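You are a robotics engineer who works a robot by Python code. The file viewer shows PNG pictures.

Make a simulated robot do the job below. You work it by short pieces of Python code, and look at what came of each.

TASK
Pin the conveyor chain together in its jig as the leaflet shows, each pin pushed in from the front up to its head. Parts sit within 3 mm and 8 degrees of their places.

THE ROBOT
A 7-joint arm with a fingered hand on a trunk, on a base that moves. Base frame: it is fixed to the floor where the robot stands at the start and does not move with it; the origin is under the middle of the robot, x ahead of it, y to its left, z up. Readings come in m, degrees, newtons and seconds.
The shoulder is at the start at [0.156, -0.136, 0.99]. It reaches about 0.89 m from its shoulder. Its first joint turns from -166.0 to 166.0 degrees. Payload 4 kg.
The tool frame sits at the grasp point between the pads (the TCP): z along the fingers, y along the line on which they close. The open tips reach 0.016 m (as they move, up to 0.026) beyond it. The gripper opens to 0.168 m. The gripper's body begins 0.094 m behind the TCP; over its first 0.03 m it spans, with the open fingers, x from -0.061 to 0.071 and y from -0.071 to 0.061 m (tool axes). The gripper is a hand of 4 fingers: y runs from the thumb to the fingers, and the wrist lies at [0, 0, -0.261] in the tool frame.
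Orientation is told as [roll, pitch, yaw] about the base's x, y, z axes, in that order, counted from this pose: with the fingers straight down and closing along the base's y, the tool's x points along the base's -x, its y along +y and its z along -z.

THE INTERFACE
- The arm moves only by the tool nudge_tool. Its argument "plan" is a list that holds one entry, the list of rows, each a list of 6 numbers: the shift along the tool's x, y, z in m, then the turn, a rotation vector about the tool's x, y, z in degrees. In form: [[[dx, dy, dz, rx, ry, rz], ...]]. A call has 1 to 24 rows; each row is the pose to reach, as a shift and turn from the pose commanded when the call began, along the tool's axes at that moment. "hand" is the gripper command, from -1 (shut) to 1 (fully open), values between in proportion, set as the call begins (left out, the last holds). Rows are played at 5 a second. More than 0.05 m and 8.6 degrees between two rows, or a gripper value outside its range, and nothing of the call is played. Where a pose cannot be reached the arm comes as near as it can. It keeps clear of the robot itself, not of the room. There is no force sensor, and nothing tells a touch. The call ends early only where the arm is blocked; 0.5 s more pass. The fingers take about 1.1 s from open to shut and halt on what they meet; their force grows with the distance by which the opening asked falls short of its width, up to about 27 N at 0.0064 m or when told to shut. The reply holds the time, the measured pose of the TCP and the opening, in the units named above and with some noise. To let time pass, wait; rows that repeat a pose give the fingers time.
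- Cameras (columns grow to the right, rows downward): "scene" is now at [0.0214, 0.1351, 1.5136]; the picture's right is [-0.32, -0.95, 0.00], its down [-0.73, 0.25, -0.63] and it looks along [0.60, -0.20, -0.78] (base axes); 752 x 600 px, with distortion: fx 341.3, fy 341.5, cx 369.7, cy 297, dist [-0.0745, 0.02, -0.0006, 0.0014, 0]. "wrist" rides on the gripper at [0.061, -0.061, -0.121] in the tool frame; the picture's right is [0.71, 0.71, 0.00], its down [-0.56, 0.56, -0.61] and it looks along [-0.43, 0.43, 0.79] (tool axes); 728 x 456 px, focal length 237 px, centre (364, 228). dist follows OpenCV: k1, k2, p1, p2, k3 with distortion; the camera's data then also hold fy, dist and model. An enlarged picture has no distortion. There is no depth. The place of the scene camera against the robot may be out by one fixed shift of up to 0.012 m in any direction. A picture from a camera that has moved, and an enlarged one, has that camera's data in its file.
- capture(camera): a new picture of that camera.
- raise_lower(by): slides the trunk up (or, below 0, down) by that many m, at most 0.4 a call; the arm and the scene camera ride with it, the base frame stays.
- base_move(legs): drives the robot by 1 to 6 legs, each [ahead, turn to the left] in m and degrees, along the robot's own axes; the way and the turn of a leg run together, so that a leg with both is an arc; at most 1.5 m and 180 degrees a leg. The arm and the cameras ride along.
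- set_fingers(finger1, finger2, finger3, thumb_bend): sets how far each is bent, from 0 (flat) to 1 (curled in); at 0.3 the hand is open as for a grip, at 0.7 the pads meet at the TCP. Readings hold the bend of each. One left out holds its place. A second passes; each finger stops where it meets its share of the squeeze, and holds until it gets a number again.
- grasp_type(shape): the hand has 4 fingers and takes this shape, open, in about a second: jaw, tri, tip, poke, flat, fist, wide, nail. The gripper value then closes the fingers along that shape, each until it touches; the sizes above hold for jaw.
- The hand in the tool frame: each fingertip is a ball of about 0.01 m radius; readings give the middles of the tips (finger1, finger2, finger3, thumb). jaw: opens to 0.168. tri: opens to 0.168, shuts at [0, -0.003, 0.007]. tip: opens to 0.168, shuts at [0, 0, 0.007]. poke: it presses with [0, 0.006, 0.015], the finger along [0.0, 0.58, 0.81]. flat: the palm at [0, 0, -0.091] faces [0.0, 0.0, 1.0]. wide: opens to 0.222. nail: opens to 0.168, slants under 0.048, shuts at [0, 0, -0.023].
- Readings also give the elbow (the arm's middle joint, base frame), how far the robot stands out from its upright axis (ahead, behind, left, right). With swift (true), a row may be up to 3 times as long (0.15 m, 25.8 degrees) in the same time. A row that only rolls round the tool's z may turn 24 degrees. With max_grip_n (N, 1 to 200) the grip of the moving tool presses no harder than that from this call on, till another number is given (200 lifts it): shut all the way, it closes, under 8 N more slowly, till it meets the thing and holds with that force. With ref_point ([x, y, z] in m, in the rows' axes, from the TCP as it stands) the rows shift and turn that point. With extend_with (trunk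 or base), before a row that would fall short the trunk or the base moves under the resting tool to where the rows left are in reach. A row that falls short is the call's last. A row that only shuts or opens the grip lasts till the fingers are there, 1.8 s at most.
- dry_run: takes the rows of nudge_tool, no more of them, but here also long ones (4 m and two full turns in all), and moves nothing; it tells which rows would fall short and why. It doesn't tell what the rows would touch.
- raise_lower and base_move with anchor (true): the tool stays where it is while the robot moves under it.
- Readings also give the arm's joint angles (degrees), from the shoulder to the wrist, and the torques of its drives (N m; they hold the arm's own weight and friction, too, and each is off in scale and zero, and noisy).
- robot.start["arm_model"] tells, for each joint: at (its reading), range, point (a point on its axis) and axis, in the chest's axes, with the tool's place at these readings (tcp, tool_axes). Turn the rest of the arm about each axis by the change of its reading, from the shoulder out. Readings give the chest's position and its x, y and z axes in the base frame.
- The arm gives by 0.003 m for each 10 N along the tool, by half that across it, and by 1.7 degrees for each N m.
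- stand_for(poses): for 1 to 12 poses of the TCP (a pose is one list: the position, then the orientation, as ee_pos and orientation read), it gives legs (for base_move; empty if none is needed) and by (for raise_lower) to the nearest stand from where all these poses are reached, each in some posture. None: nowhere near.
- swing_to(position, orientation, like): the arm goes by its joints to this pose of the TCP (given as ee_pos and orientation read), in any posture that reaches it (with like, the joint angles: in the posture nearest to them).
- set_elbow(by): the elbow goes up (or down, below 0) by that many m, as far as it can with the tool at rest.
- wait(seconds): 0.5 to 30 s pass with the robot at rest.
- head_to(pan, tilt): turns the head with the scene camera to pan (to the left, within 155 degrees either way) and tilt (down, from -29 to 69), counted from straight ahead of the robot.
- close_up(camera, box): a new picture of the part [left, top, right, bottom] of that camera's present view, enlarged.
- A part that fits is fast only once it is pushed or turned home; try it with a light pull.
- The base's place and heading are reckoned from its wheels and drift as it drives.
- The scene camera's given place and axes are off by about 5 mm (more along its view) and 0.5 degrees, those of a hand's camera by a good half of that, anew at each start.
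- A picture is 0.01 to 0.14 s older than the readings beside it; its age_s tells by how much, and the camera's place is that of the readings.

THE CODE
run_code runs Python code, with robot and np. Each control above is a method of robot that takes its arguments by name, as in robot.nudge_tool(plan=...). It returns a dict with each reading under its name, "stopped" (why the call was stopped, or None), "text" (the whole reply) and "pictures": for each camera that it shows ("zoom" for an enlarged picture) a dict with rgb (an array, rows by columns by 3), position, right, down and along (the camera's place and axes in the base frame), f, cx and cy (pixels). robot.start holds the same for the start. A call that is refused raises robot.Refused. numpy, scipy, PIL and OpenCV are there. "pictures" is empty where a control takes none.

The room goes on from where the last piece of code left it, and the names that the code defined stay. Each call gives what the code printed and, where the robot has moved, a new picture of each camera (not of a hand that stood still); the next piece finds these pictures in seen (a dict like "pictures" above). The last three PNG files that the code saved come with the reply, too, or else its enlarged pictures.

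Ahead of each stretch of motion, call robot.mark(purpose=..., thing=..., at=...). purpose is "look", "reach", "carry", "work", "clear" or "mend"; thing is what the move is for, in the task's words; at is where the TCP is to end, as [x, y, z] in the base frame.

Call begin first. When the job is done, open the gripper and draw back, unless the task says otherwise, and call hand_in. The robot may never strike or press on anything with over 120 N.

Request:
begin()

```text
The code runs in /workdir/runs/start0.
clock: 0.0
ee_pos: [0.39, -0.2684, 1.1556]
orientation: [-0.1, 0.0, 0.0]
grip_width: 0.168
shape: jaw
bend: [0.3, 0.3, 0.3, 0.3]
fingertips: [[0.0932, -0.0005, 0.0068], [-0.0007, 0.0925, 0.0068], [-0.0926, -0.0007, 0.0066], [0.0, -0.0932, 0.0067]]
joint angles: [54.8, -25.5, -9.4, 90.2, 0.0, 99.2, -119.3]
joint torques: [0.15, 0.16, -6.16, -5.81, -0.02, -0.07, -0.05]
elbow: [0.148, -0.1324, 1.3334]
trunk travel left (down, up): [-0.554, 0.036]
robot x, y, heading: [0.0005, 0.0001, -0.2]
stands out: [0.496, 0.255, 0.267, 0.373]
chest position: [-0.0003, 0.0012, 1.0684]
chest axes: [[1.0, 0.0, 0.0], [0.0, 1.0, 0.0], [0.0, 0.0, 1.0]]
head pan, tilt: [-18.8, 50.9]
at 0 s; pictures: scene, wrist
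```

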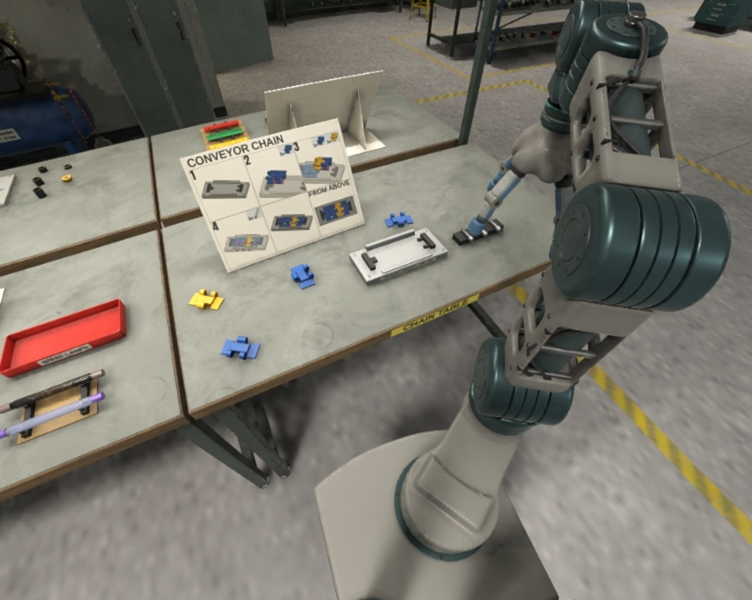

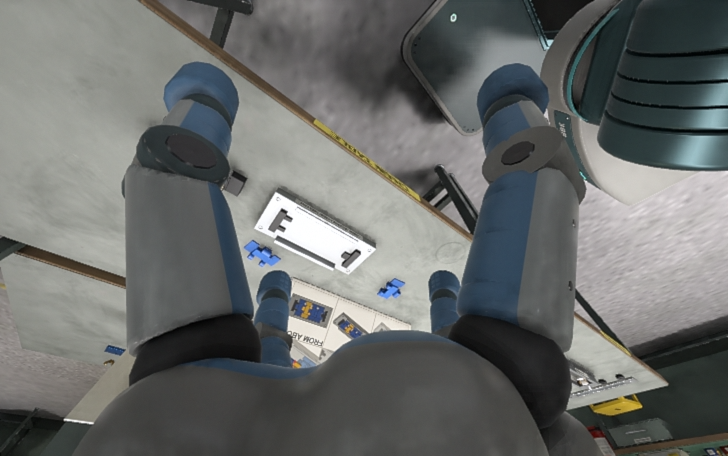

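```python
from PIL import Image
import cv2
def sv(p,name):
    Image.fromarray(p['rgb']).save(name)
print(robot.start.keys())
print(robot.start['arm_model'])
r=robot.close_up(camera='scene',box=[175,110,375,280]); sv(r['pictures']['zoom'],'a.png'); print(r['pictures']['zoom']['rgb'].shape)
r=robot.close_up(camera='scene',box=[340,195,520,300]); sv(r['pictures']['zoom'],'b.png')
r=robot.close_up(camera='scene',box=[180,250,330,370]); sv(r['pictures']['zoom'],'c.png')
print(r['text'])
print({k:v for k,v in r['pictures']['zoom'].items() if k!='rgb'})
```

```text
dict_keys(['stopped', 'text', 'clock', 'ee_pos', 'orientation', 'grip_width', 'shape', 'bend', 'fingertips', 'joint angles', 'joint torques', 'elbow', 'trunk travel left (down, up)', 'robot x, y, heading', 'stands out', 'chest position', 'chest axes', 'head pan, tilt', 'pictures', 'arm_model'])
{'at': [54.8, -25.49, -9.38, 90.18, -0.02, 99.2, -119.29], 'range': [[-164.0, 164.0], [-135.0, 135.0], [-84.0, 118.0], [2.0, 147.0], [-84.0, 84.0], [-115.0, 115.0], [-172.0, 172.0]], 'point': [[0.06, 0.0, -0.1597], [0.1557, -0.1356, -0.0797], [0.1557, -0.1356, 0.0001], [0.1493, -0.132, 0.2647], [0.3264, -0.2314, 0.334], [0.3909, -0.2676, 0.346], [0.3909, -0.2676, 0.276]], 'axis': [[0.0, 0.0, -1.0], [0.0, 0.0, -1.0], [0.4896, 0.8719, 0.0], [0.4896, 0.8719, 0.0], [0.1394, -0.0783, -0.9871], [0.4892, 0.8722, -0.0001], [-0.0001, -0.0001, -1.0]], 'slides': [False, False, False, False, False, False, False], 'tcp': [0.3909, -0.2676, 0.0852], 'tool_axes': [[-1.0, 0.0, 0.0001], [0.0, 1.0, -0.0001], [-0.0001, -0.0001, -1.0]]}
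(599, 752, 3)
4.84 times; it has an f, cx and cy of its own
{'position': array([0.0214, 0.1351, 1.5136]), 'right': array([-0.323 , -0.9464,  0.    ]), 'down': array([-0.7339,  0.2505, -0.6313]), 'along': array([ 0.5975, -0.2039, -0.7755]), 'f': 1652.2, 'cx': 944.5, 'cy': 234.2, 'age_s': 0.098}
at 0 s; pictures: a.png, b.png, c.png
```

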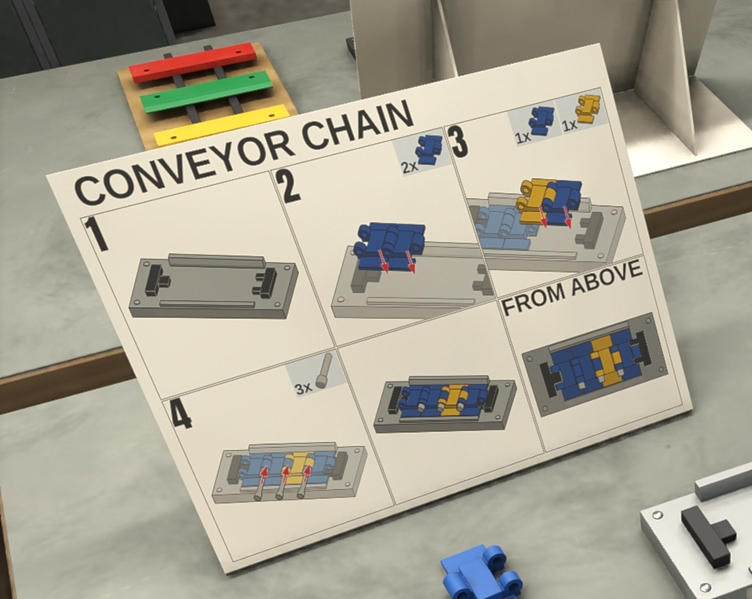

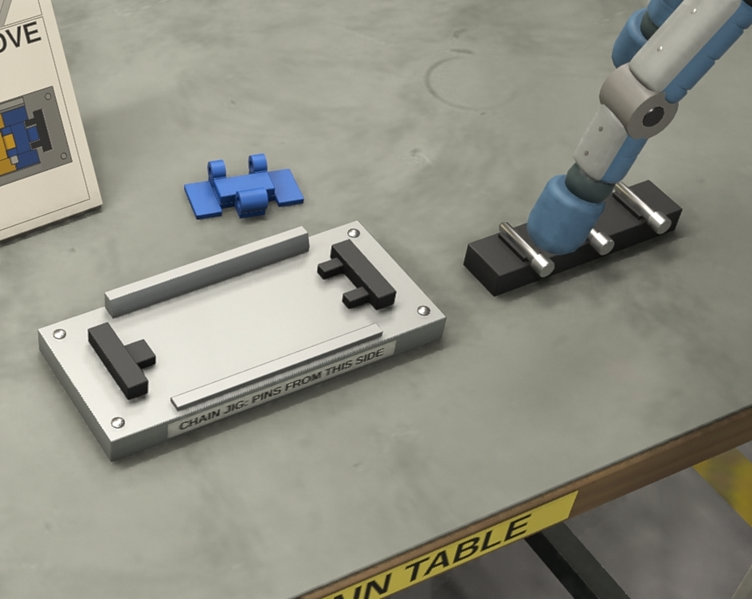

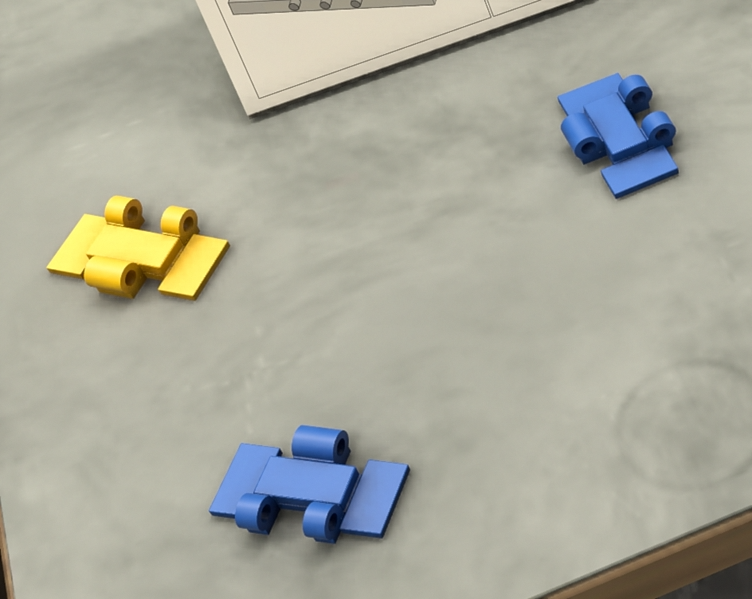

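```python
r=robot.close_up(camera='scene',box=[245,130,355,210]); sv(r['pictures']['zoom'],'a.png')
r=robot.close_up(camera='scene',box=[265,180,365,245]); sv(r['pictures']['zoom'],'b.png')
r=robot.close_up(camera='scene',box=[195,165,285,260]); sv(r['pictures']['zoom'],'c.png')
```

```text
at 0 s; pictures: a.png, b.png, c.png
```

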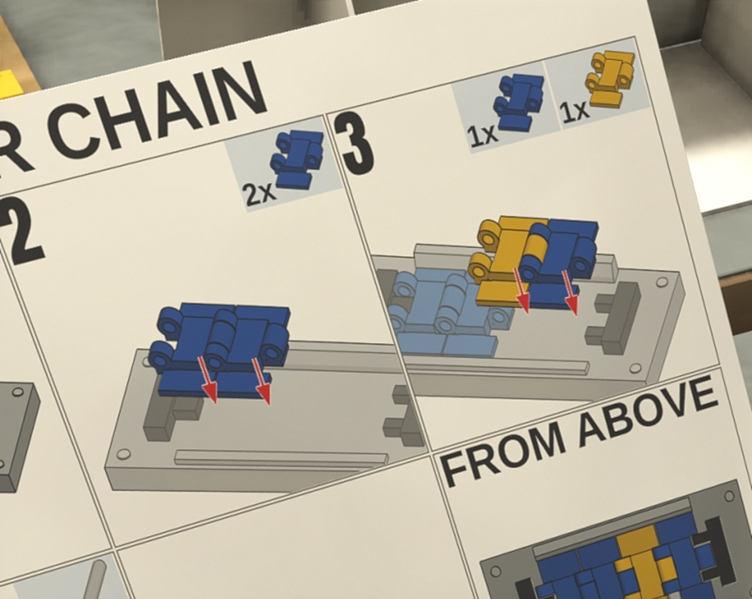

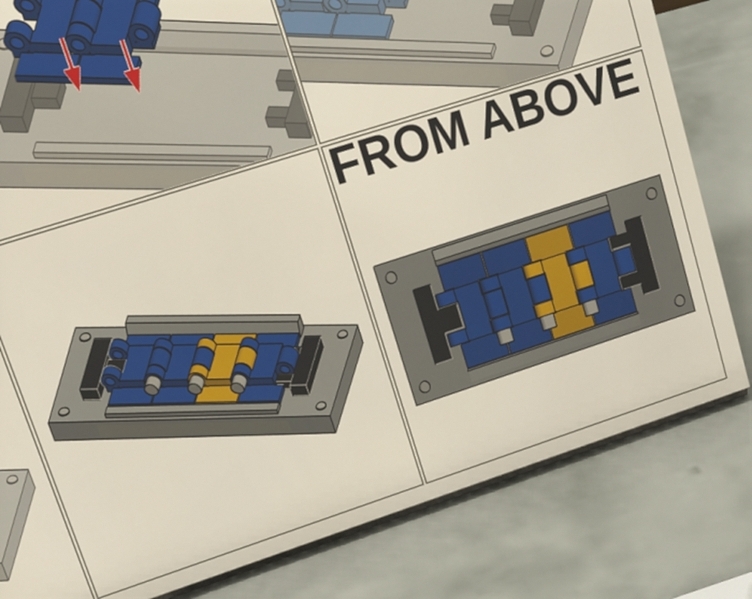

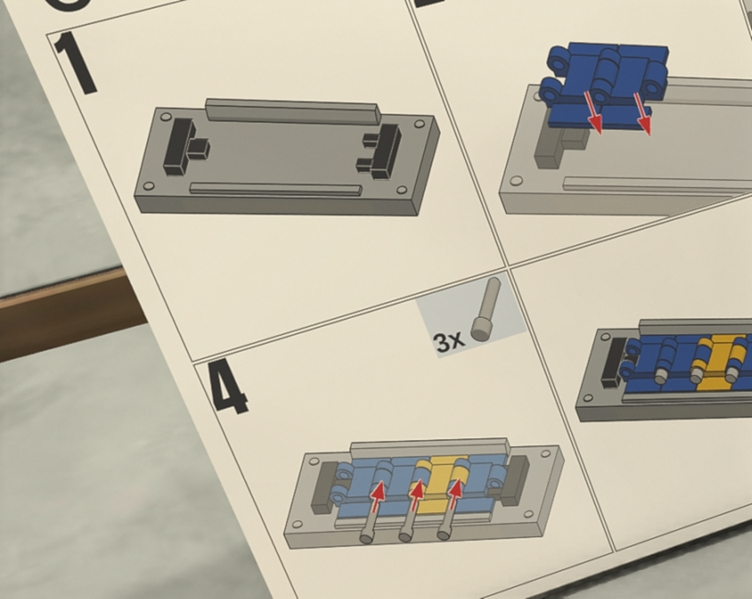

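```python
P={}
def cu(cam,box,name):
    r=robot.close_up(camera=cam,box=[int(b) for b in box]); p=r['pictures']['zoom']; sv(p,name+'.png'); P[name]=p; return p
cu('scene',[345,205,455,293],'s_jig')
cu('wrist',[235,170,395,290],'w_jig')
cu('scene',[440,195,520,259],'s_pins')
for k in P: print(k,{a:v for a,v in P[k].items() if a!='rgb'},P[k]['rgb'].shape)
for k,p in robot.start['pictures'].items(): print(k,{a:v for a,v in p.items() if a!='rgb'})
```

```text
s_jig {'position': array([0.0214, 0.1351, 1.5136]), 'right': array([-0.323 , -0.9464,  0.    ]), 'down': array([-0.7339,  0.2505, -0.6313]), 'along': array([ 0.5975, -0.2039, -0.7755]), 'f': 2303.7, 'cx': 169.7, 'cy': 626.0, 'age_s': 0.098} (599, 752, 3)
w_jig {'position': array([ 0.3302, -0.3292,  1.2758]), 'right': array([-0.7079,  0.7063, -0.0017]), 'down': array([0.5569, 0.5598, 0.6136]), 'along': array([ 0.4343,  0.4334, -0.7896]), 'f': 900.8, 'cx': 550.2, 'cy': 220.4, 'age_s': 0.068} (456, 728, 3)
s_pins {'position': array([0.0214, 0.1351, 1.5136]), 'right': array([-0.323 , -0.9464,  0.    ]), 'down': array([-0.7339,  0.2505, -0.6313]), 'along': array([ 0.5975, -0.2039, -0.7755]), 'f': 3112.3, 'cx': -643.0, 'cy': 946.4, 'age_s': 0.098} (599, 752, 3)
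scene {'position': array([0.0214, 0.1351, 1.5136]), 'right': array([-0.323 , -0.9464,  0.    ]), 'down': array([-0.7339,  0.2505, -0.6313]), 'along': array([ 0.5975, -0.2039, -0.7755]), 'f': 341.3, 'cx': 369.7, 'cy': 297.0, 'fy': 341.5, 'dist': array([-0.0745,  0.02  , -0.0006,  0.0014,  0.    ]), 'model': 'radial', 'age_s': 0.098}
wrist {'position': array([ 0.3302, -0.3292,  1.2758]), 'right': array([-0.7079,  0.7063, -0.0017]), 'down': array([0.5569, 0.5598, 0.6136]), 'along': array([ 0.4343,  0.4334, -0.7896]), 'f': 237.1, 'cx': 364.0, 'cy': 228.0, 'age_s': 0.068}
at 0 s; pictures: s_jig.png, w_jig.png, s_pins.png
```

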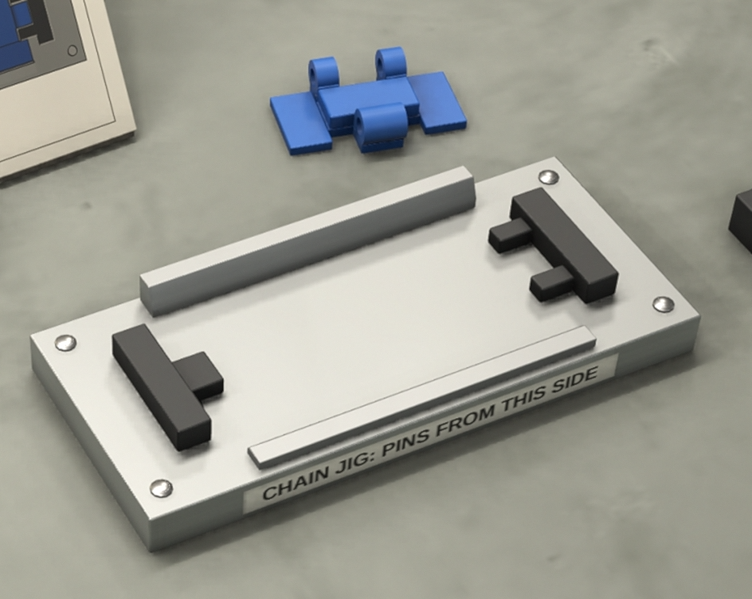

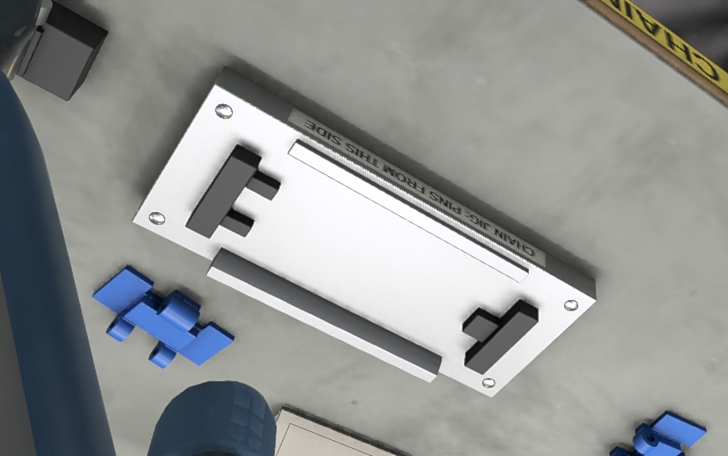

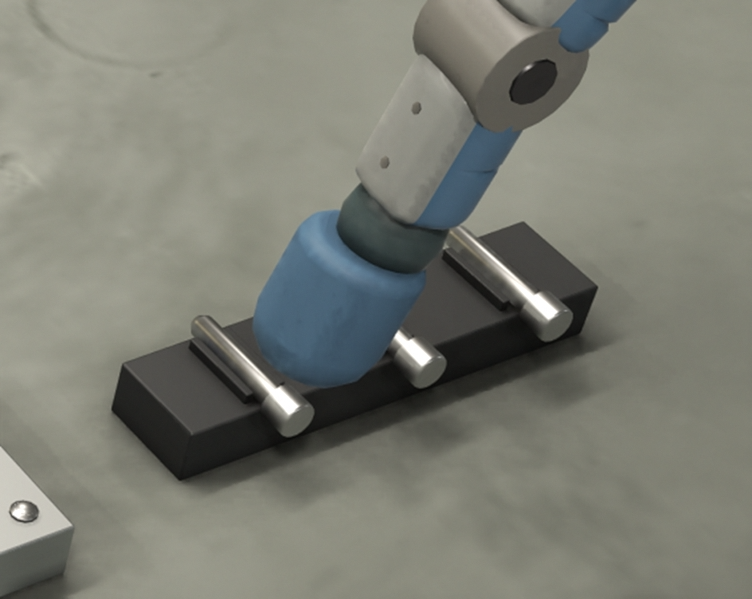

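```python
def ray(p,uv):
    u,v=uv
    if 'dist' in p and p.get('dist') is not None:
        K=np.array([[p['f'],0,p['cx']],[0,p.get('fy',p['f']),p['cy']],[0,0,1]])
        x,y=cv2.undistortPoints(np.array([[[u,v]]],float),K,np.array(p['dist']))[0,0]
    else:
        x=(u-p['cx'])/p['f']; y=(v-p['cy'])/p['f']
    d=x*np.array(p['right'])+y*np.array(p['down'])+np.array(p['along'])
    return np.array(p['position'],float),d/np.linalg.norm(d)
def tri(obs):
    A=np.zeros((3,3));b=np.zeros(3);R=[]
    for p,uv in obs:
        o,d=ray(p,uv);M=np.eye(3)-np.outer(d,d);A+=M;b+=M@o;R.append((o,M))
    X=np.linalg.solve(A,b)
    return X,[round(float(np.linalg.norm(M@(X-o)))*1000,2) for o,M in R]
def onz(p,uv,z):
    o,d=ray(p,uv);return o+d*(z-o[2])/d[2]
def proj(p,X):
    X=np.atleast_2d(X)-np.array(p['position'])
    x=X@np.array(p['right']);y=X@np.array(p['down']);z=X@np.array(p['along'])
    x=x/z;y=y/z
    if p.get('dist') is not None:
        k1,k2,p1,p2,k3=p['dist'];r2=x*x+y*y;c=1+k1*r2+k2*r2*r2+k3*r2**3
        x,y=x*c+2*p1*x*y+p2*(r2+2*x*x),y*c+p1*(r2+2*y*y)+2*p2*x*y
    return np.stack([p['f']*x+p['cx'],p.get('fy',p['f'])*y+p['cy']],1)
np.set_printoptions(precision=4,suppress=True,linewidth=150)
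S,W=P['s_jig'],P['w_jig']
for n,a,b in [('sBL',(65,343),(488,383)),('sBR',(548,177),(157,218)),('sFR',(663,304),(224,111)),('sFL',(161,488),(571,305)),
  ('cBL',(31,336),(492,397)),('cBR',(556,156),(133,221)),('cFR',(699,315),(217,83)),('cFL',(151,518),(596,298)),('cFRb',(695,348),(226,66)),('cFLb',(153,551),(594,279)),
  ('railBL',(140,275),(432,382)),('railBR',(467,166),(207,274)),('frontrailL',(259,462),(528,271)),('frontrailR',(596,339),(296,142))]:
    print(n,*tri([(S,a),(W,b)]))
```

```text
sBL [ 0.6735 -0.0417  0.8709] [3.78, 3.78]
sBR [ 0.7026 -0.2671  0.8728] [4.19, 4.19]
sFR [ 0.6175 -0.2789  0.8704] [4.28, 4.28]
sFL [ 0.5868 -0.0528  0.8699] [3.55, 3.55]
cBL [ 0.6822 -0.0301  0.8704] [3.74, 3.74]
cBR [ 0.7131 -0.2756  0.8739] [4.2, 4.2]
cFR [ 0.6072 -0.2903  0.8694] [3.78, 3.78]
cFL [ 0.5738 -0.0447  0.8684] [2.76, 2.76]
cFRb [ 0.6063 -0.291   0.8522] [4.41, 4.41]
cFLb [ 0.5739 -0.0451  0.8502] [3.45, 3.45]
railBL [ 0.6856 -0.0778  0.8859] [3.38, 3.38]
railBR [ 0.7042 -0.2285  0.888 ] [4.24, 4.24]
frontrailL [ 0.5847 -0.0918  0.8723] [3.07, 3.07]
frontrailR [ 0.6046 -0.2422  0.8738] [4.21, 4.21]
at 0 s; pictures: none, as the robot has not moved
```

```python
def cuc(cam,c,w,name):
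    asp=0.797 if cam=='scene' else 0.626
    return cu(cam,[c[0]-w/2,c[1]-w*asp/2,c[0]+w/2,c[1]+w*asp/2],name)
cuc('scene',(398,219),50,'s_A')
cuc('scene',(303,276),50,'s_B')
cuc('scene',(206,299),50,'s_Y')
cuc('scene',(240,348),56,'s_C')
for n,uv in dict(A=(398,219),B=(303,276),Y=(206,299),C=(240,348),pins=(478,233)).items():
    print(n,onz(robot.start['pictures']['scene'],uv,0.858))
```

```text
A [ 0.7894 -0.2183  0.858 ]
B [0.6499 0.1051 0.858 ]
Y [0.6531 0.354  0.858 ]
C [0.4811 0.2847 0.858 ]
pins [ 0.6537 -0.4184  0.858 ]
at 0 s; pictures: s_B.png, s_Y.png, s_C.png
```

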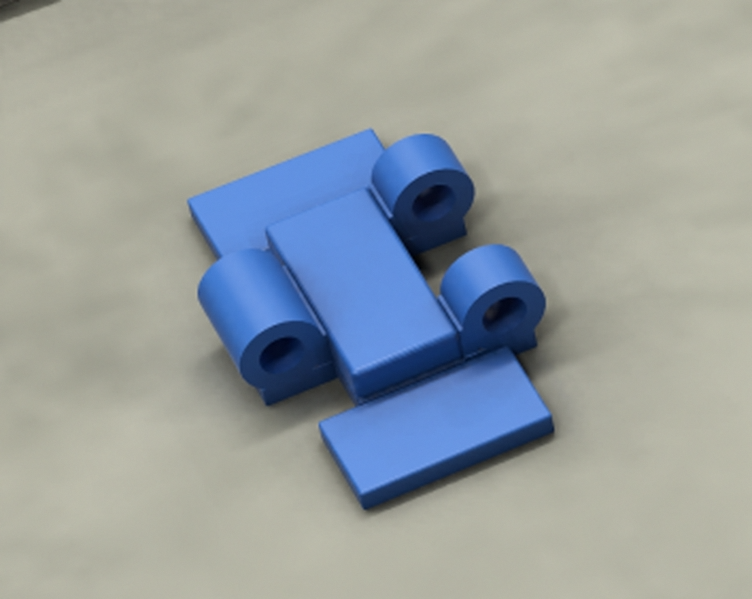

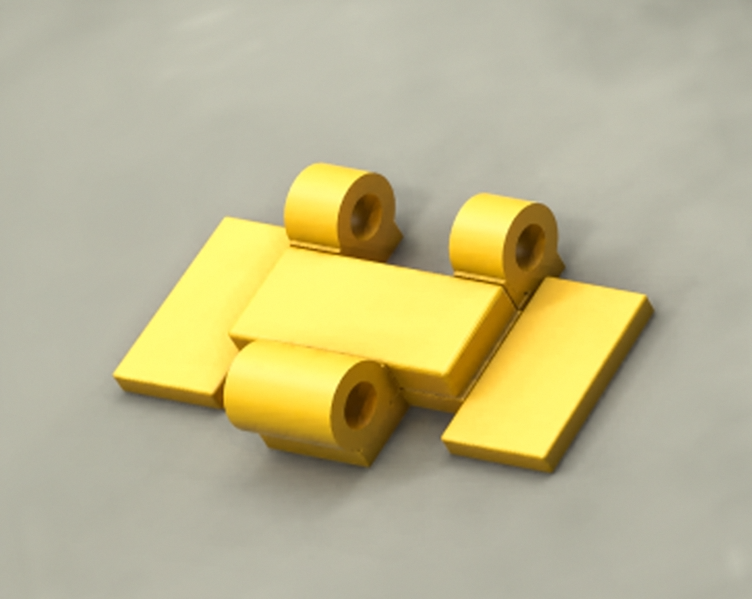

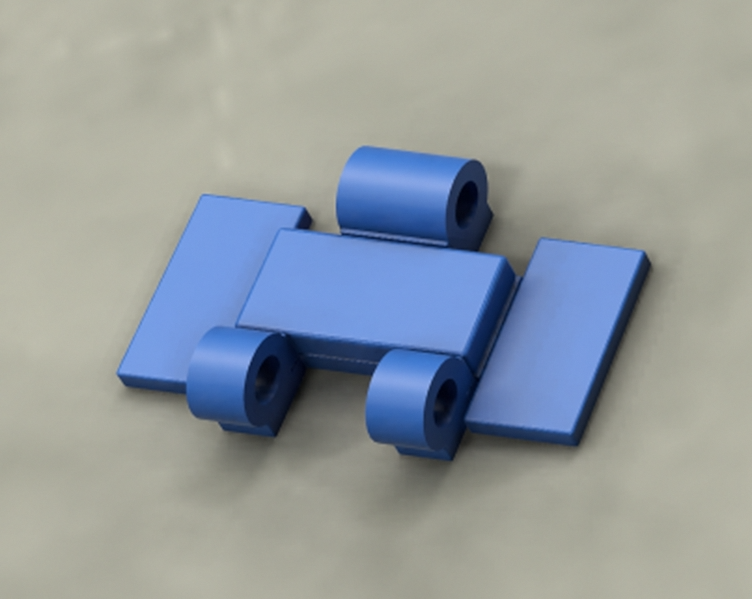

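```python
from scipy.optimize import least_squares
from scipy.spatial.transform import Rotation as Rot
obsL={'B':[((320,424),'a,b1,t'),((511,349),'-a,b1,t'),((554,418),'-a,b2,t'),((363,495),'a,b2,t'),((366,510),'a,b2,0'),((553,432),'-a,b2,0'),((188,201),'a,-b2,t'),((373,128),'-a,-b2,t'),
 ((266,226),'c,-d,h'),((369,188),'-c,-d,h'),((461,333),'-c,d,h'),((355,375),'c,d,h'),((282,356),'p/2,e,hk'),((433,202),'-p/2,-f1,hk'),((505,314),'-p/2,f2,hk')],
'Y':[((443,438),'a,b1,t'),((547,459),'a,b2,t'),((648,295),'-a,b2,t'),((547,277),'-a,b1,t'),((552,473),'a,b2,0'),((655,311),'-a,b2,0'),((114,375),'a,-b2,t'),((226,217),'-a,-b2,t'),
 ((231,333),'c,-d,h'),((445,375),'c,d,h'),((503,286),'-c,d,h'),((289,248),'-c,-d,h'),((361,404),'p/2,e,hk'),((367,217),'-p/2,-f1,hk'),((531,246),'-p/2,f2,hk')],
'C':[((541,238),'a,-b1,t'),((645,251),'a,-b2,t'),((574,433),'-a,-b2,t'),((467,421),'-a,-b1,t'),((578,446),'-a,-b2,0'),((203,194),'a,b2,t'),((304,206),'a,b1,t'),((117,374),'-a,b2,t'),
 ((281,228),'c,d,h'),((506,256),'c,-d,h'),((465,348),'-c,-d,h'),((238,322),'-c,d,h'),((467,203),'p/2,-e,hk'),((267,379),'-p/2,f1,hk'),((445,403),'-p/2,-f2,hk')]}
names='a b1 b2 t c d h p e hk f1 f2'.split()
def Rz(deg): return Rot.from_euler('z',deg,degrees=True).as_matrix()
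def resL(x,z0):
    g=dict(zip(names,x[:12]));out=[]
    for i,k in enumerate('BYC'):
        px,py,th=x[12+3*i:15+3*i]
        for uv,s in obsL[k]:
            X=Rz(th)@np.array(eval(s,{},g),float)/1000+[px,py,z0]
            out+=list(proj(P['s_'+k],X)[0]-uv)
    return np.array(out)
x0=[18,22,40,4,10,21,12,36,10,11,11,21, .65,.1,90,.65,.35,160,.48,.28,-20]
s=least_squares(resL,x0,args=(0.85,));print(dict(zip(names,s.x[:12].round(2))),s.x[12:].reshape(3,3),np.std(s.fun))
```

```text
{'a': np.float64(18.1), 'b1': np.float64(21.74), 'b2': np.float64(40.66), 't': np.float64(4.07), 'c': np.float64(9.68), 'd': np.float64(20.34), 'h': np.float64(11.28), 'p': np.float64(37.96), 'e': np.float64(9.77), 'hk': np.float64(11.17), 'f1': np.float64(11.03), 'f2': np.float64(20.46)} [[  0.6545   0.1067 101.0584]
 [  0.6498   0.355  148.5574]
 [  0.4821   0.285  -26.9482]] 1.310936281839347
at 0 s; pictures: none, as the robot has not moved
```

```python
cu('scene',[450,110,600,250],'s_hand')
cu('wrist',[120,40,300,200],'w_f')
Image.fromarray(P['s_A']['rgb']).save('s_A.png')
st=robot.start
def Rtool(o):
    return Rot.from_euler('xyz',o,degrees=True).as_matrix()@np.diag([-1,1,-1.])
R0=Rtool(st['orientation'])
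for t in st['fingertips']:
    X=np.array(st['ee_pos'])+R0@t
    print(X,proj(P['s_hand'],X),proj(P['s_pins'],X),proj(P['w_f'],X),proj(st['pictures']['wrist'],X))
```

```text
[ 0.2968 -0.2689  1.1488] [[490.1452 599.665 ]] [[1080.4866  517.451 ]] [[1204.0351  156.7828]] [[504.7773  94.9849]]
[ 0.3907 -0.1759  1.1486] [[152.4054 501.5436]] [[317.7351 295.8536]] [[1032.5893  680.9025]] [[444.6089 278.9233]]
[ 0.4826 -0.2691  1.149 ] [[229.3849 338.8773]] [[491.5856 -71.5119]] [[573.7969 678.7714]] [[283.5969 278.1754]]
[ 0.39   -0.3616  1.1491] [[527.6308 413.7021]] [[1165.1439   97.4724]] [[410.7401 158.129 ]] [[226.3725  95.4574]]
at 0 s; pictures: s_hand.png, w_f.png, s_A.png
```

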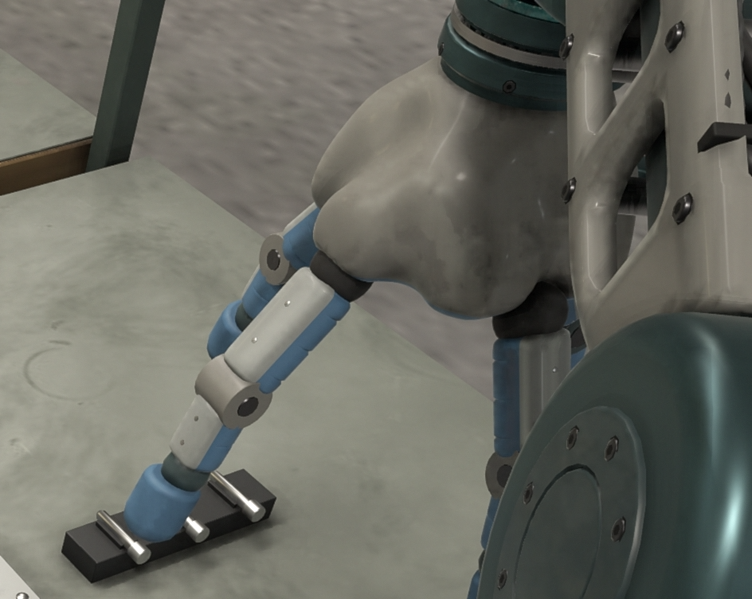

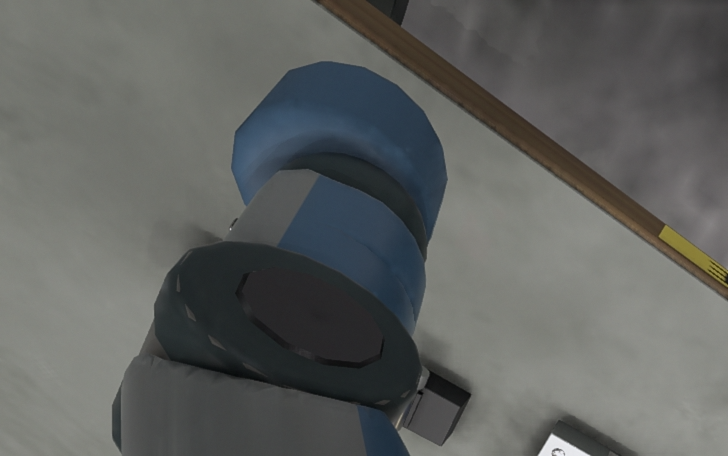

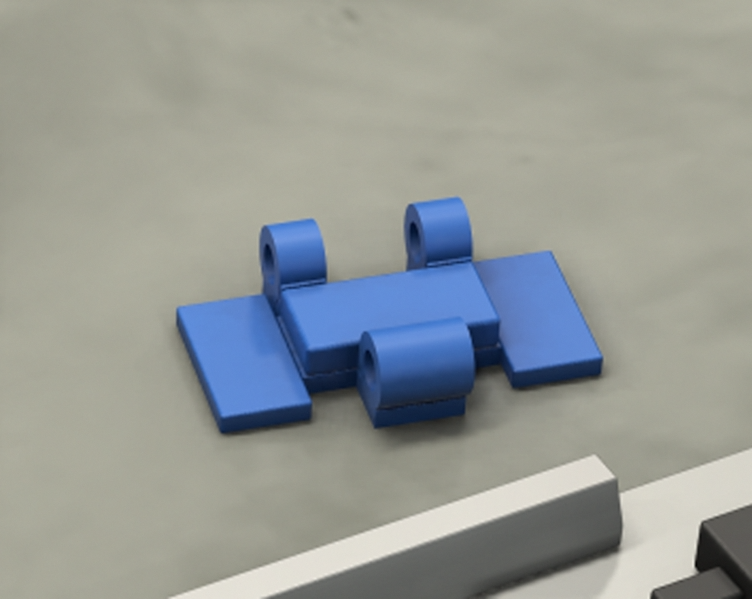

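```python
cuc('scene',(372,262),56,'s_jL')
cuc('scene',(424,243),56,'s_jR')
S0=st['pictures']['scene']
for n,uv in dict(lBL=(227,273),lBR=(366,223)).items(): print(n,onz(S0,uv,0.85))
```

```text
lBL [0.7361 0.2985 0.85  ]
lBR [ 0.8121 -0.1227  0.85  ]
at 0 s; pictures: s_jL.png, s_jR.png
```

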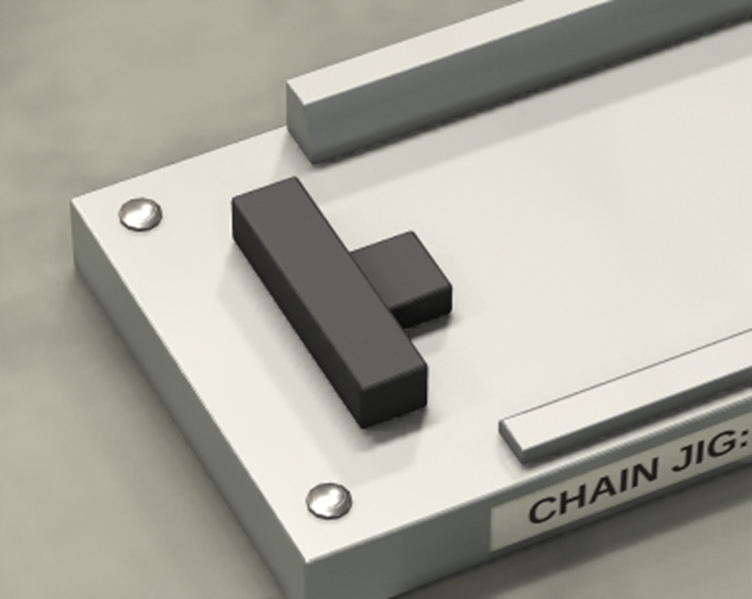

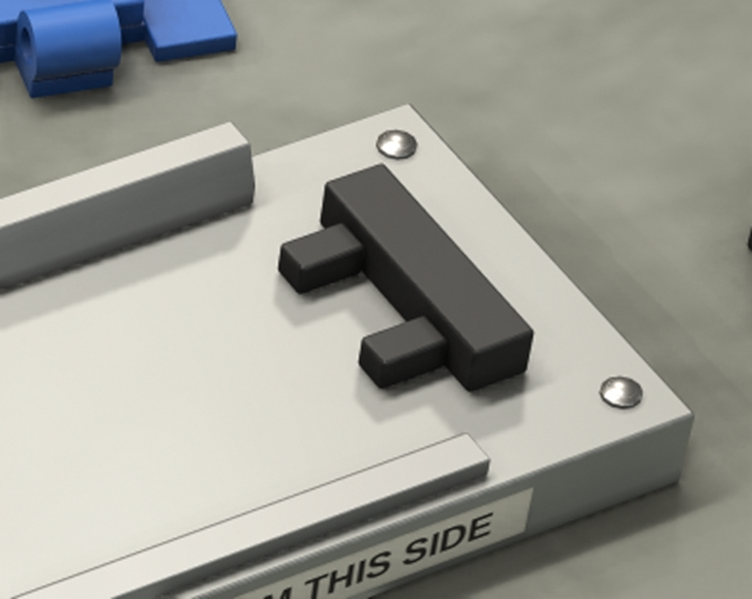

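```python
obsJ={'s_jL':[((71,200),'-Lp,vb,0'),((75,265),'-Lp,vb,-T'),((306,561),'-Lp,vf,0'),((140,213),'-su,sb,1'),((328,499),'-su,sf,1'),
((287,81),'-ru,r3,rh'),((305,106),'-ru,r2,rh'),((315,163),'-ru,r1,0'),((288,126),'-ru,r3,0'),
((232,198),'-s2,sw,sh'),((297,177),'-s1,sw,sh'),((427,365),'-s1,-sw,sh'),((360,390),'-s2,-sw,sh'),((363,429),'-s2,-sw,0'),((426,405),'-s1,-sw,0'),
((414,231),'-pl,pw,ph'),((452,286),'-pl,-pw,ph'),((451,314),'-pl,-pw,0'),((500,421),'-qu,q1,qh'),((523,453),'-qu,q2,qh'),((523,465),'-qu,q2,0')],
's_jR':[((409,104),'Lp,vb,0'),((693,413),'Lp,vf,0'),((679,483),'Lp,vf,-T'),((397,143),'su,sb,1'),((621,391),'su,sf,1'),
((231,122),'ru,r3,rh'),((249,143),'ru,r2,rh'),((252,206),'ru,r1,0'),
((326,183),'s1,sw,sh'),((383,164),'s2,sw,sh'),((534,331),'s2,-sw,sh'),((474,354),'s1,-sw,sh'),((470,391),'s1,-sw,0'),((526,370),'s2,-sw,0'),
((281,245),'pr,g2,ph'),((300,267),'pr,g1,ph'),((299,293),'pr,g1,0'),((362,339),'pr,-g1,ph'),((383,362),'pr,-g2,ph'),((381,388),'pr,-g2,0'),
((468,433),'qu,q1,qh'),((490,460),'qu,q2,qh'),((488,473),'qu,q2,0')]}
J0=dict(Lp=124,vb=55,vf=-55,T=18,su=114,sb=44,sf=-44,ru=76,r1=42,r2=44,r3=52,rh=16,s1=86,s2=100,sw=28,sh=12,pl=74,pw=9,ph=9,pr=74,g1=11,g2=20,qu=76,q1=-42,q2=-50,qh=4)
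jn=list(J0)
def resJ(x,z0):
    g=dict(zip(jn,x));px,py,th=x[len(jn):];out=[]
    for k in obsJ:
        for uv,s in obsJ[k]:
            X=Rz(th)@np.array(eval(s,{},g),float)/1000+[px,py,z0+g['T']/1000]
            out+=list(proj(P[k],X)[0]-uv)
    return np.array(out)
sj=least_squares(resJ,list(J0.values())+[.645,-.16,-82.5],args=(0.85,))
print({k:round(float(v),1) for k,v in zip(jn,sj.x)},sj.x[-3:],np.std(sj.fun))
```

```text
{'Lp': 124.3, 'vb': 54.8, 'vf': -55.6, 'T': 19.5, 'su': 113.9, 'sb': 43.6, 'sf': -43.9, 'ru': 75.6, 'r1': 41.4, 'r2': 45.1, 'r3': 53.5, 'rh': 13.8, 's1': 85.5, 's2': 99.8, 'sw': 29.4, 'sh': 11.1, 'pl': 69.5, 'pw': 8.8, 'ph': 7.3, 'pr': 69.5, 'g1': 12.4, 'g2': 20.3, 'qu': 76.1, 'q1': -42.5, 'q2': -51.7, 'qh': 3.3} [  0.6408  -0.1603 -82.4322] 1.3012626195080623
at 0 s; pictures: none, as the robot has not moved
```

```python
LOG=[]
def show(r,keys=('clock','ee_pos','orientation','grip_width','bend','fingertips','joint angles','stopped')):
    for k in keys: print(k,r.get(k))
robot.mark(purpose='reach',thing='first blue link',at=[0.654,0.107,0.872])
r=robot.grasp_type(shape='tip'); show(r); LOG.append(r)
cmd={'p':np.array(st['ee_pos']),'R':Rtool([0,0,0])}
def rows_for(poses,p0=None,R0=None):
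    p0=cmd['p'] if p0 is None else p0; R0=cmd['R'] if R0 is None else R0
    return [list(map(float,np.r_[R0.T@(np.array(p)-p0),Rot.from_matrix(R0.T@R).as_rotvec(degrees=True)])) for p,R in poses]
def Ry_(yaw): return Rtool([0,0,yaw])
d=robot.dry_run(plan=[rows_for([([0.55,-0.1,1.02],Ry_(45)),([0.654,0.107,0.95],Ry_(101)),([0.654,0.107,0.872],Ry_(101))])])
print(d['text'])
```

```text
clock 0.9
ee_pos [0.3901, -0.2684, 1.1556]
orientation [-0.1, 0.0, 0.0]
grip_width 0.168
bend [0.08, 0.3, 0.08, 0.3]
fingertips [[0.1211, 0.0006, -0.0097], [-0.0007, 0.0925, 0.0068], [-0.1205, 0.0001, -0.0102], [0.0, -0.0932, 0.0067]]
joint angles [54.8, -25.5, -9.4, 90.2, 0.0, 99.2, -119.3]
stopped None
every row is in reach
fingertips at the last pose, as now bent (base frame): [[0.678, -0.011, 0.881], [0.564, 0.09, 0.864], [0.632, 0.226, 0.881], [0.746, 0.125, 0.864]]
at 1 s; pictures: scene, wrist
```

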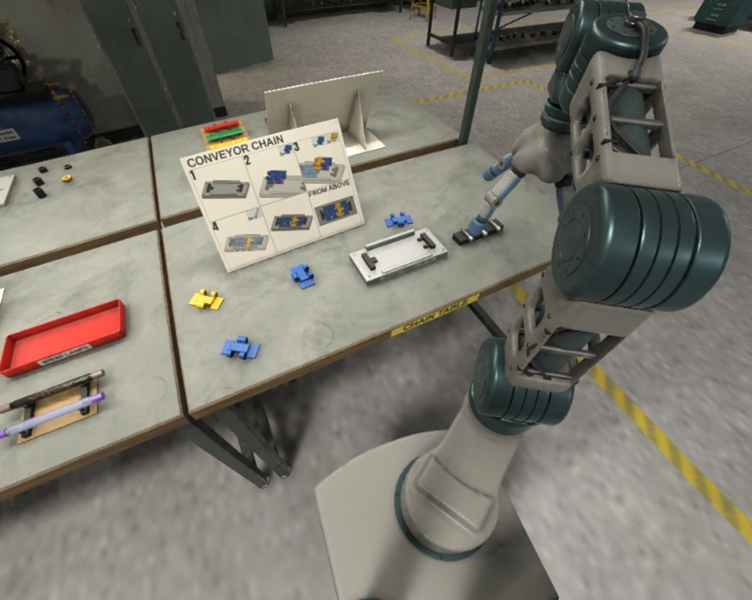

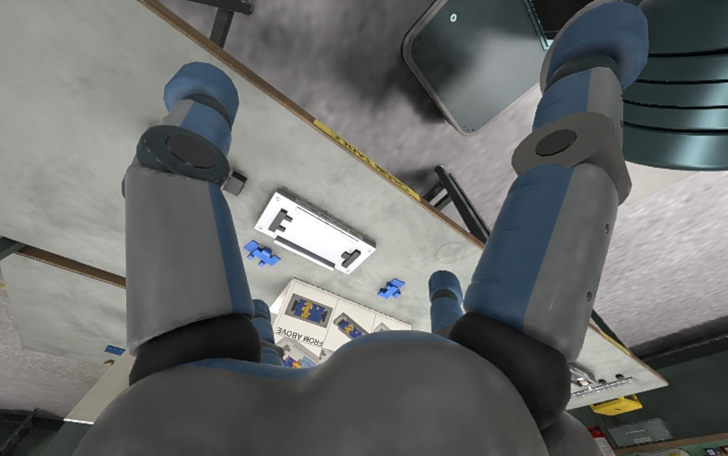

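```python
from scipy.interpolate import CubicSpline
def pose_R(yaw,tilt=0.0,tx=0.0):
    # tilt about the tool's y (pinch axis), tx about the tool's x
    return Ry_(yaw)@Rot.from_euler('yx',[tilt,tx],degrees=True).as_matrix()
cmd={'p':np.array([0.39,-0.2684,1.1556]),'a':np.array([0.,0.,0.])}
cmd['R']=pose_R(*cmd['a'])
def hv(w): return float(np.clip(w/0.168*2-1,-1,1))
def path(wps,step=0.04,astep=8.2,nmin=2,ease=True):
    Q=np.array([np.r_[cmd['p'],cmd['a']]]+[np.r_[w[0],(list(np.atleast_1d(w[1]))+[0,0])[:3]] for w in wps],float)
    cost=lambda A:np.maximum(np.linalg.norm(np.diff(A[:,:3],axis=0),axis=1)/step,np.linalg.norm(np.diff(A[:,3:],axis=0),axis=1)/astep)
    s=np.r_[0,np.cumsum(np.maximum(cost(Q),1e-6))]
    from scipy.interpolate import PchipInterpolator
    f=PchipInterpolator(s,Q) if len(Q)>2 else (lambda t:Q[0]+np.outer(t/s[-1],Q[1]-Q[0]))
    D=f(np.linspace(0,s[-1],600)); c=np.r_[0,np.cumsum(cost(D)+1e-12)]
    n=max(nmin,int(np.ceil(c[-1]+(1.4 if ease else 0))))
    w=np.ones(n)
    if ease and n>=3: w[0]=0.55;w[-1]=0.35;w[-2]=0.75 if n>3 else 1
    t=np.cumsum(w)/w.sum()*c[-1]
    return np.stack([np.interp(t,c,D[:,i]) for i in range(6)],1)
def play(Q,hand=None,verbose=True,**kw):
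    r=None
    for i in range(0,len(Q),24):
        q=Q[i:i+24]
        rows=rows_for([(x[:3],pose_R(*x[3:])) for x in q])
        a=dict(kw)
        if hand is not None and i==0: a['hand']=hand
        r=robot.nudge_tool(plan=[rows],**a)
        cmd['p']=q[-1,:3].copy();cmd['a']=q[-1,3:].copy();cmd['R']=pose_R(*cmd['a'])
        LOG.append(r)
        if r['stopped']: print('STOPPED',r['stopped'],r['text']);break
    if verbose: rep(r)
    return r
def rep(r):
    e=np.array(r['ee_pos'])-cmd['p']; eo=Rot.from_matrix(Rtool(r['orientation'])@cmd['R'].T).as_rotvec(degrees=True)
    print('t',r['clock'],'pos',r['ee_pos'],'ori',r['orientation'],'err mm',(e*1000).round(1),'err deg',eo.round(2),'w',r['grip_width'])
    print('  tips',r['fingertips'][1],r['fingertips'][3],'q',r['joint angles'],'chest z',r['chest position'][2])
def go(wps,hand=None,step=0.04,astep=8.2,nmin=2,ease=True,**kw):
    return play(path(wps,step,astep,nmin,ease),hand,**kw)
r=go([([0.53,-0.13,1.05],42)],hand=hv(0.056))
print(r['text'])
```

```text
t 3.0 pos [0.5299, -0.1288, 1.0486] ori [-0.1, -0.1, 41.9] err mm [-0.1  1.2 -1.4] err deg [-0.01 -0.14 -0.1 ] w 0.0543
  tips [-0.0003, 0.0297, 0.0037] [-0.0004, -0.0308, 0.0036] q [40.9, -37.3, 4.7, 96.3, -0.5, 79.0, -135.2] chest z 1.0684
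clock: 3.0
ee_pos: [0.5299, -0.1288, 1.0486]
orientation: [-0.1, -0.1, 41.9]
grip_width: 0.0543
shape: tip
bend: [0.06, 0.61, 0.06, 0.58]
fingertips: [[0.1228, -0.0012, -0.0118], [-0.0003, 0.0297, 0.0037], [-0.1228, 0.0002, -0.0108], [-0.0004, -0.0308, 0.0036]]
joint angles: [40.9, -37.3, 4.7, 96.3, -0.5, 79.0, -135.2]
joint torques: [0.43, 0.53, -9.78, -5.81, -0.02, -0.18, -0.01]
elbow: [0.2465, -0.1126, 1.3283]
joints allow a turn about the tool's z of: [330.0, -40.0]
trunk travel left (down, up): [-0.554, 0.036]
robot x, y, heading: [0.0005, 0.0001, -0.2]
stands out: [0.638, 0.255, 0.267, 0.267]
chest position: [-0.0003, 0.0011, 1.0684]
chest axes: [[1.0, 0.0, 0.0], [0.0, 1.0, 0.0001], [0.0, -0.0001, 1.0]]
head pan, tilt: [-18.8, 50.9]
at 3 s; pictures: scene, wrist
```

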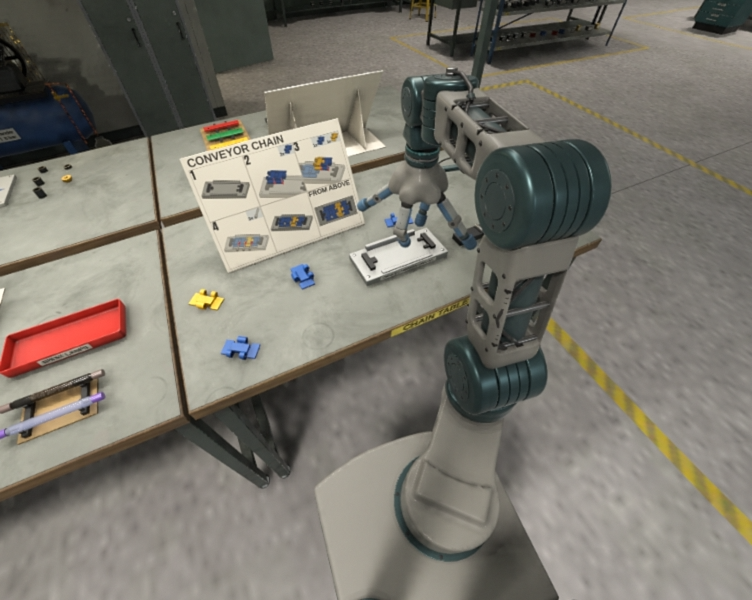

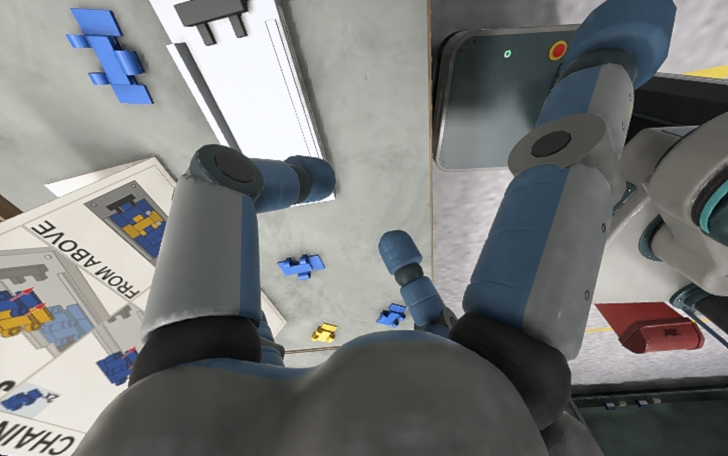

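```python
cu('wrist',[30,0,200,110],'w1_A')
cu('wrist',[160,0,340,113],'w1_jig')
cu('wrist',[250,228,372,304],'w1_B')
cu('wrist',[295,285,417,361],'w1_YC')
cu('scene',[370,180,470,260],'s1_hand')
cu('wrist',[170,120,470,340],'w1_hand')
r1=r
def tips(r): return np.array(r['ee_pos'])+np.array(r['fingertips'])@Rtool(r['orientation']).T
def ann(name,pts,out,col=(255,0,0),rad=None):
    p=P[name];im=p['rgb'].copy()
    for X in np.atleast_2d(pts):
        uv=proj(p,X)[0]; z=(X-p['position'])@p['along']
        if z<=0 or np.abs(uv).max()>1e4: continue
        cv2.circle(im,(int(round(uv[0])),int(round(uv[1]))),2,col,-1)
        if rad: cv2.circle(im,(int(round(uv[0])),int(round(uv[1]))),int(rad*p['f']/z),col,1)
    Image.fromarray(im).save(out)
ann('s1_hand',tips(r),'a.png',rad=0.01);ann('w1_hand',tips(r),'b.png',rad=0.01)
print(robot.capture(camera='wrist').keys())
Image.fromarray(P['w1_jig']['rgb']).save('c.png')
```

```text
dict_keys(['stopped', 'text', 'taken', 'pictures'])
at 3 s; pictures: a.png, b.png, c.png
```

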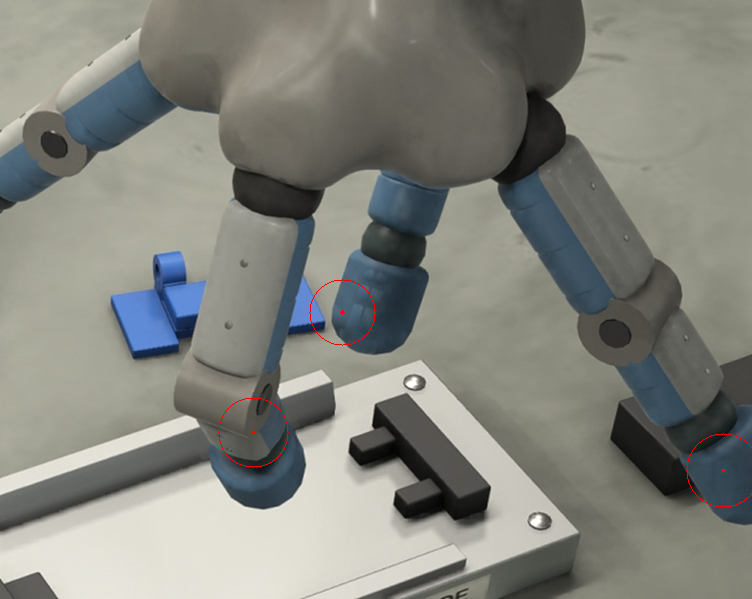

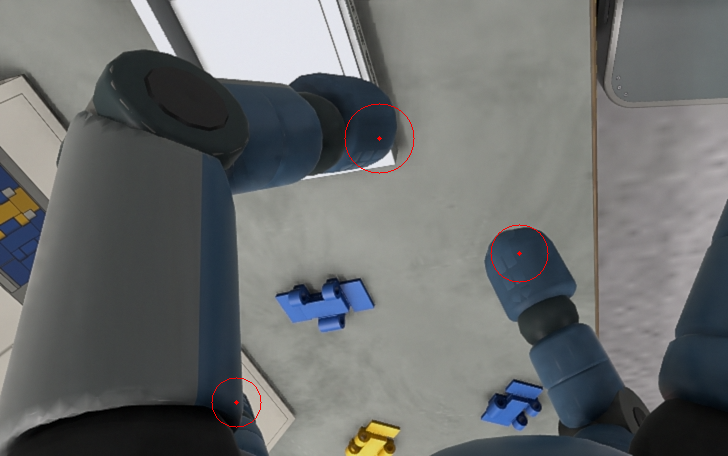

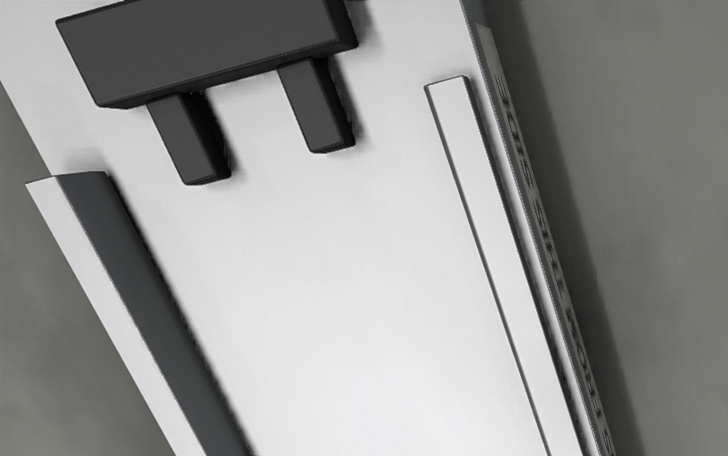

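```python
for a,b in zip('abc',['w1_A','w1_B','w1_YC']): Image.fromarray(P[b]['rgb']).save(a+'.png')
for k in ['w_jig','w1_A','w1_B','w1_jig']: print(k,{a:v for a,v in P[k].items() if a!='rgb'})
for rr,pp in [(st,P['w_jig']),(r1,P['w1_A'])]:
    R=Rtool(rr['orientation']);print(R.T@(pp['position']-rr['ee_pos']),R.T@pp['right'],R.T@pp['down'],R.T@pp['along'])
```

```text
w_jig {'position': array([ 0.3302, -0.3292,  1.2758]), 'right': array([-0.7079,  0.7063, -0.0017]), 'down': array([0.5569, 0.5598, 0.6136]), 'along': array([ 0.4343,  0.4334, -0.7896]), 'f': 900.8, 'cx': 550.2, 'cy': 220.4, 'age_s': 0.068}
w1_A {'position': array([ 0.5256, -0.2162,  1.1685]), 'right': array([-0.9986,  0.0519, -0.0023]), 'down': array([0.0395, 0.7872, 0.6155]), 'along': array([ 0.0337,  0.6145, -0.7881]), 'f': 982.7, 'cx': 1396.2, 'cy': 945.2, 'age_s': 0.067}
w1_B {'position': array([ 0.5256, -0.2162,  1.1685]), 'right': array([-0.9986,  0.0519, -0.0023]), 'down': array([0.0395, 0.7872, 0.6155]), 'along': array([ 0.0337,  0.6145, -0.7881]), 'f': 1414.6, 'cx': 680.3, 'cy': 1.2, 'age_s': 0.067}
w1_jig {'position': array([ 0.5256, -0.2162,  1.1685]), 'right': array([-0.9986,  0.0519, -0.0023]), 'down': array([0.0395, 0.7872, 0.6155]), 'along': array([ 0.0337,  0.6145, -0.7881]), 'f': 956.6, 'cx': 824.0, 'cy': 920.1, 'age_s': 0.067}
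[ 0.0598 -0.061  -0.1201] [0.7079 0.7063 0.0005] [-0.5569  0.5587 -0.6146] [-0.4343  0.4348  0.7888]
[ 0.0614 -0.0624 -0.1199] [ 0.7086  0.7055 -0.0002] [-0.5562  0.5585 -0.6155] [-0.4341  0.4362  0.7881]
at 3 s; pictures: a.png, b.png, c.png
```

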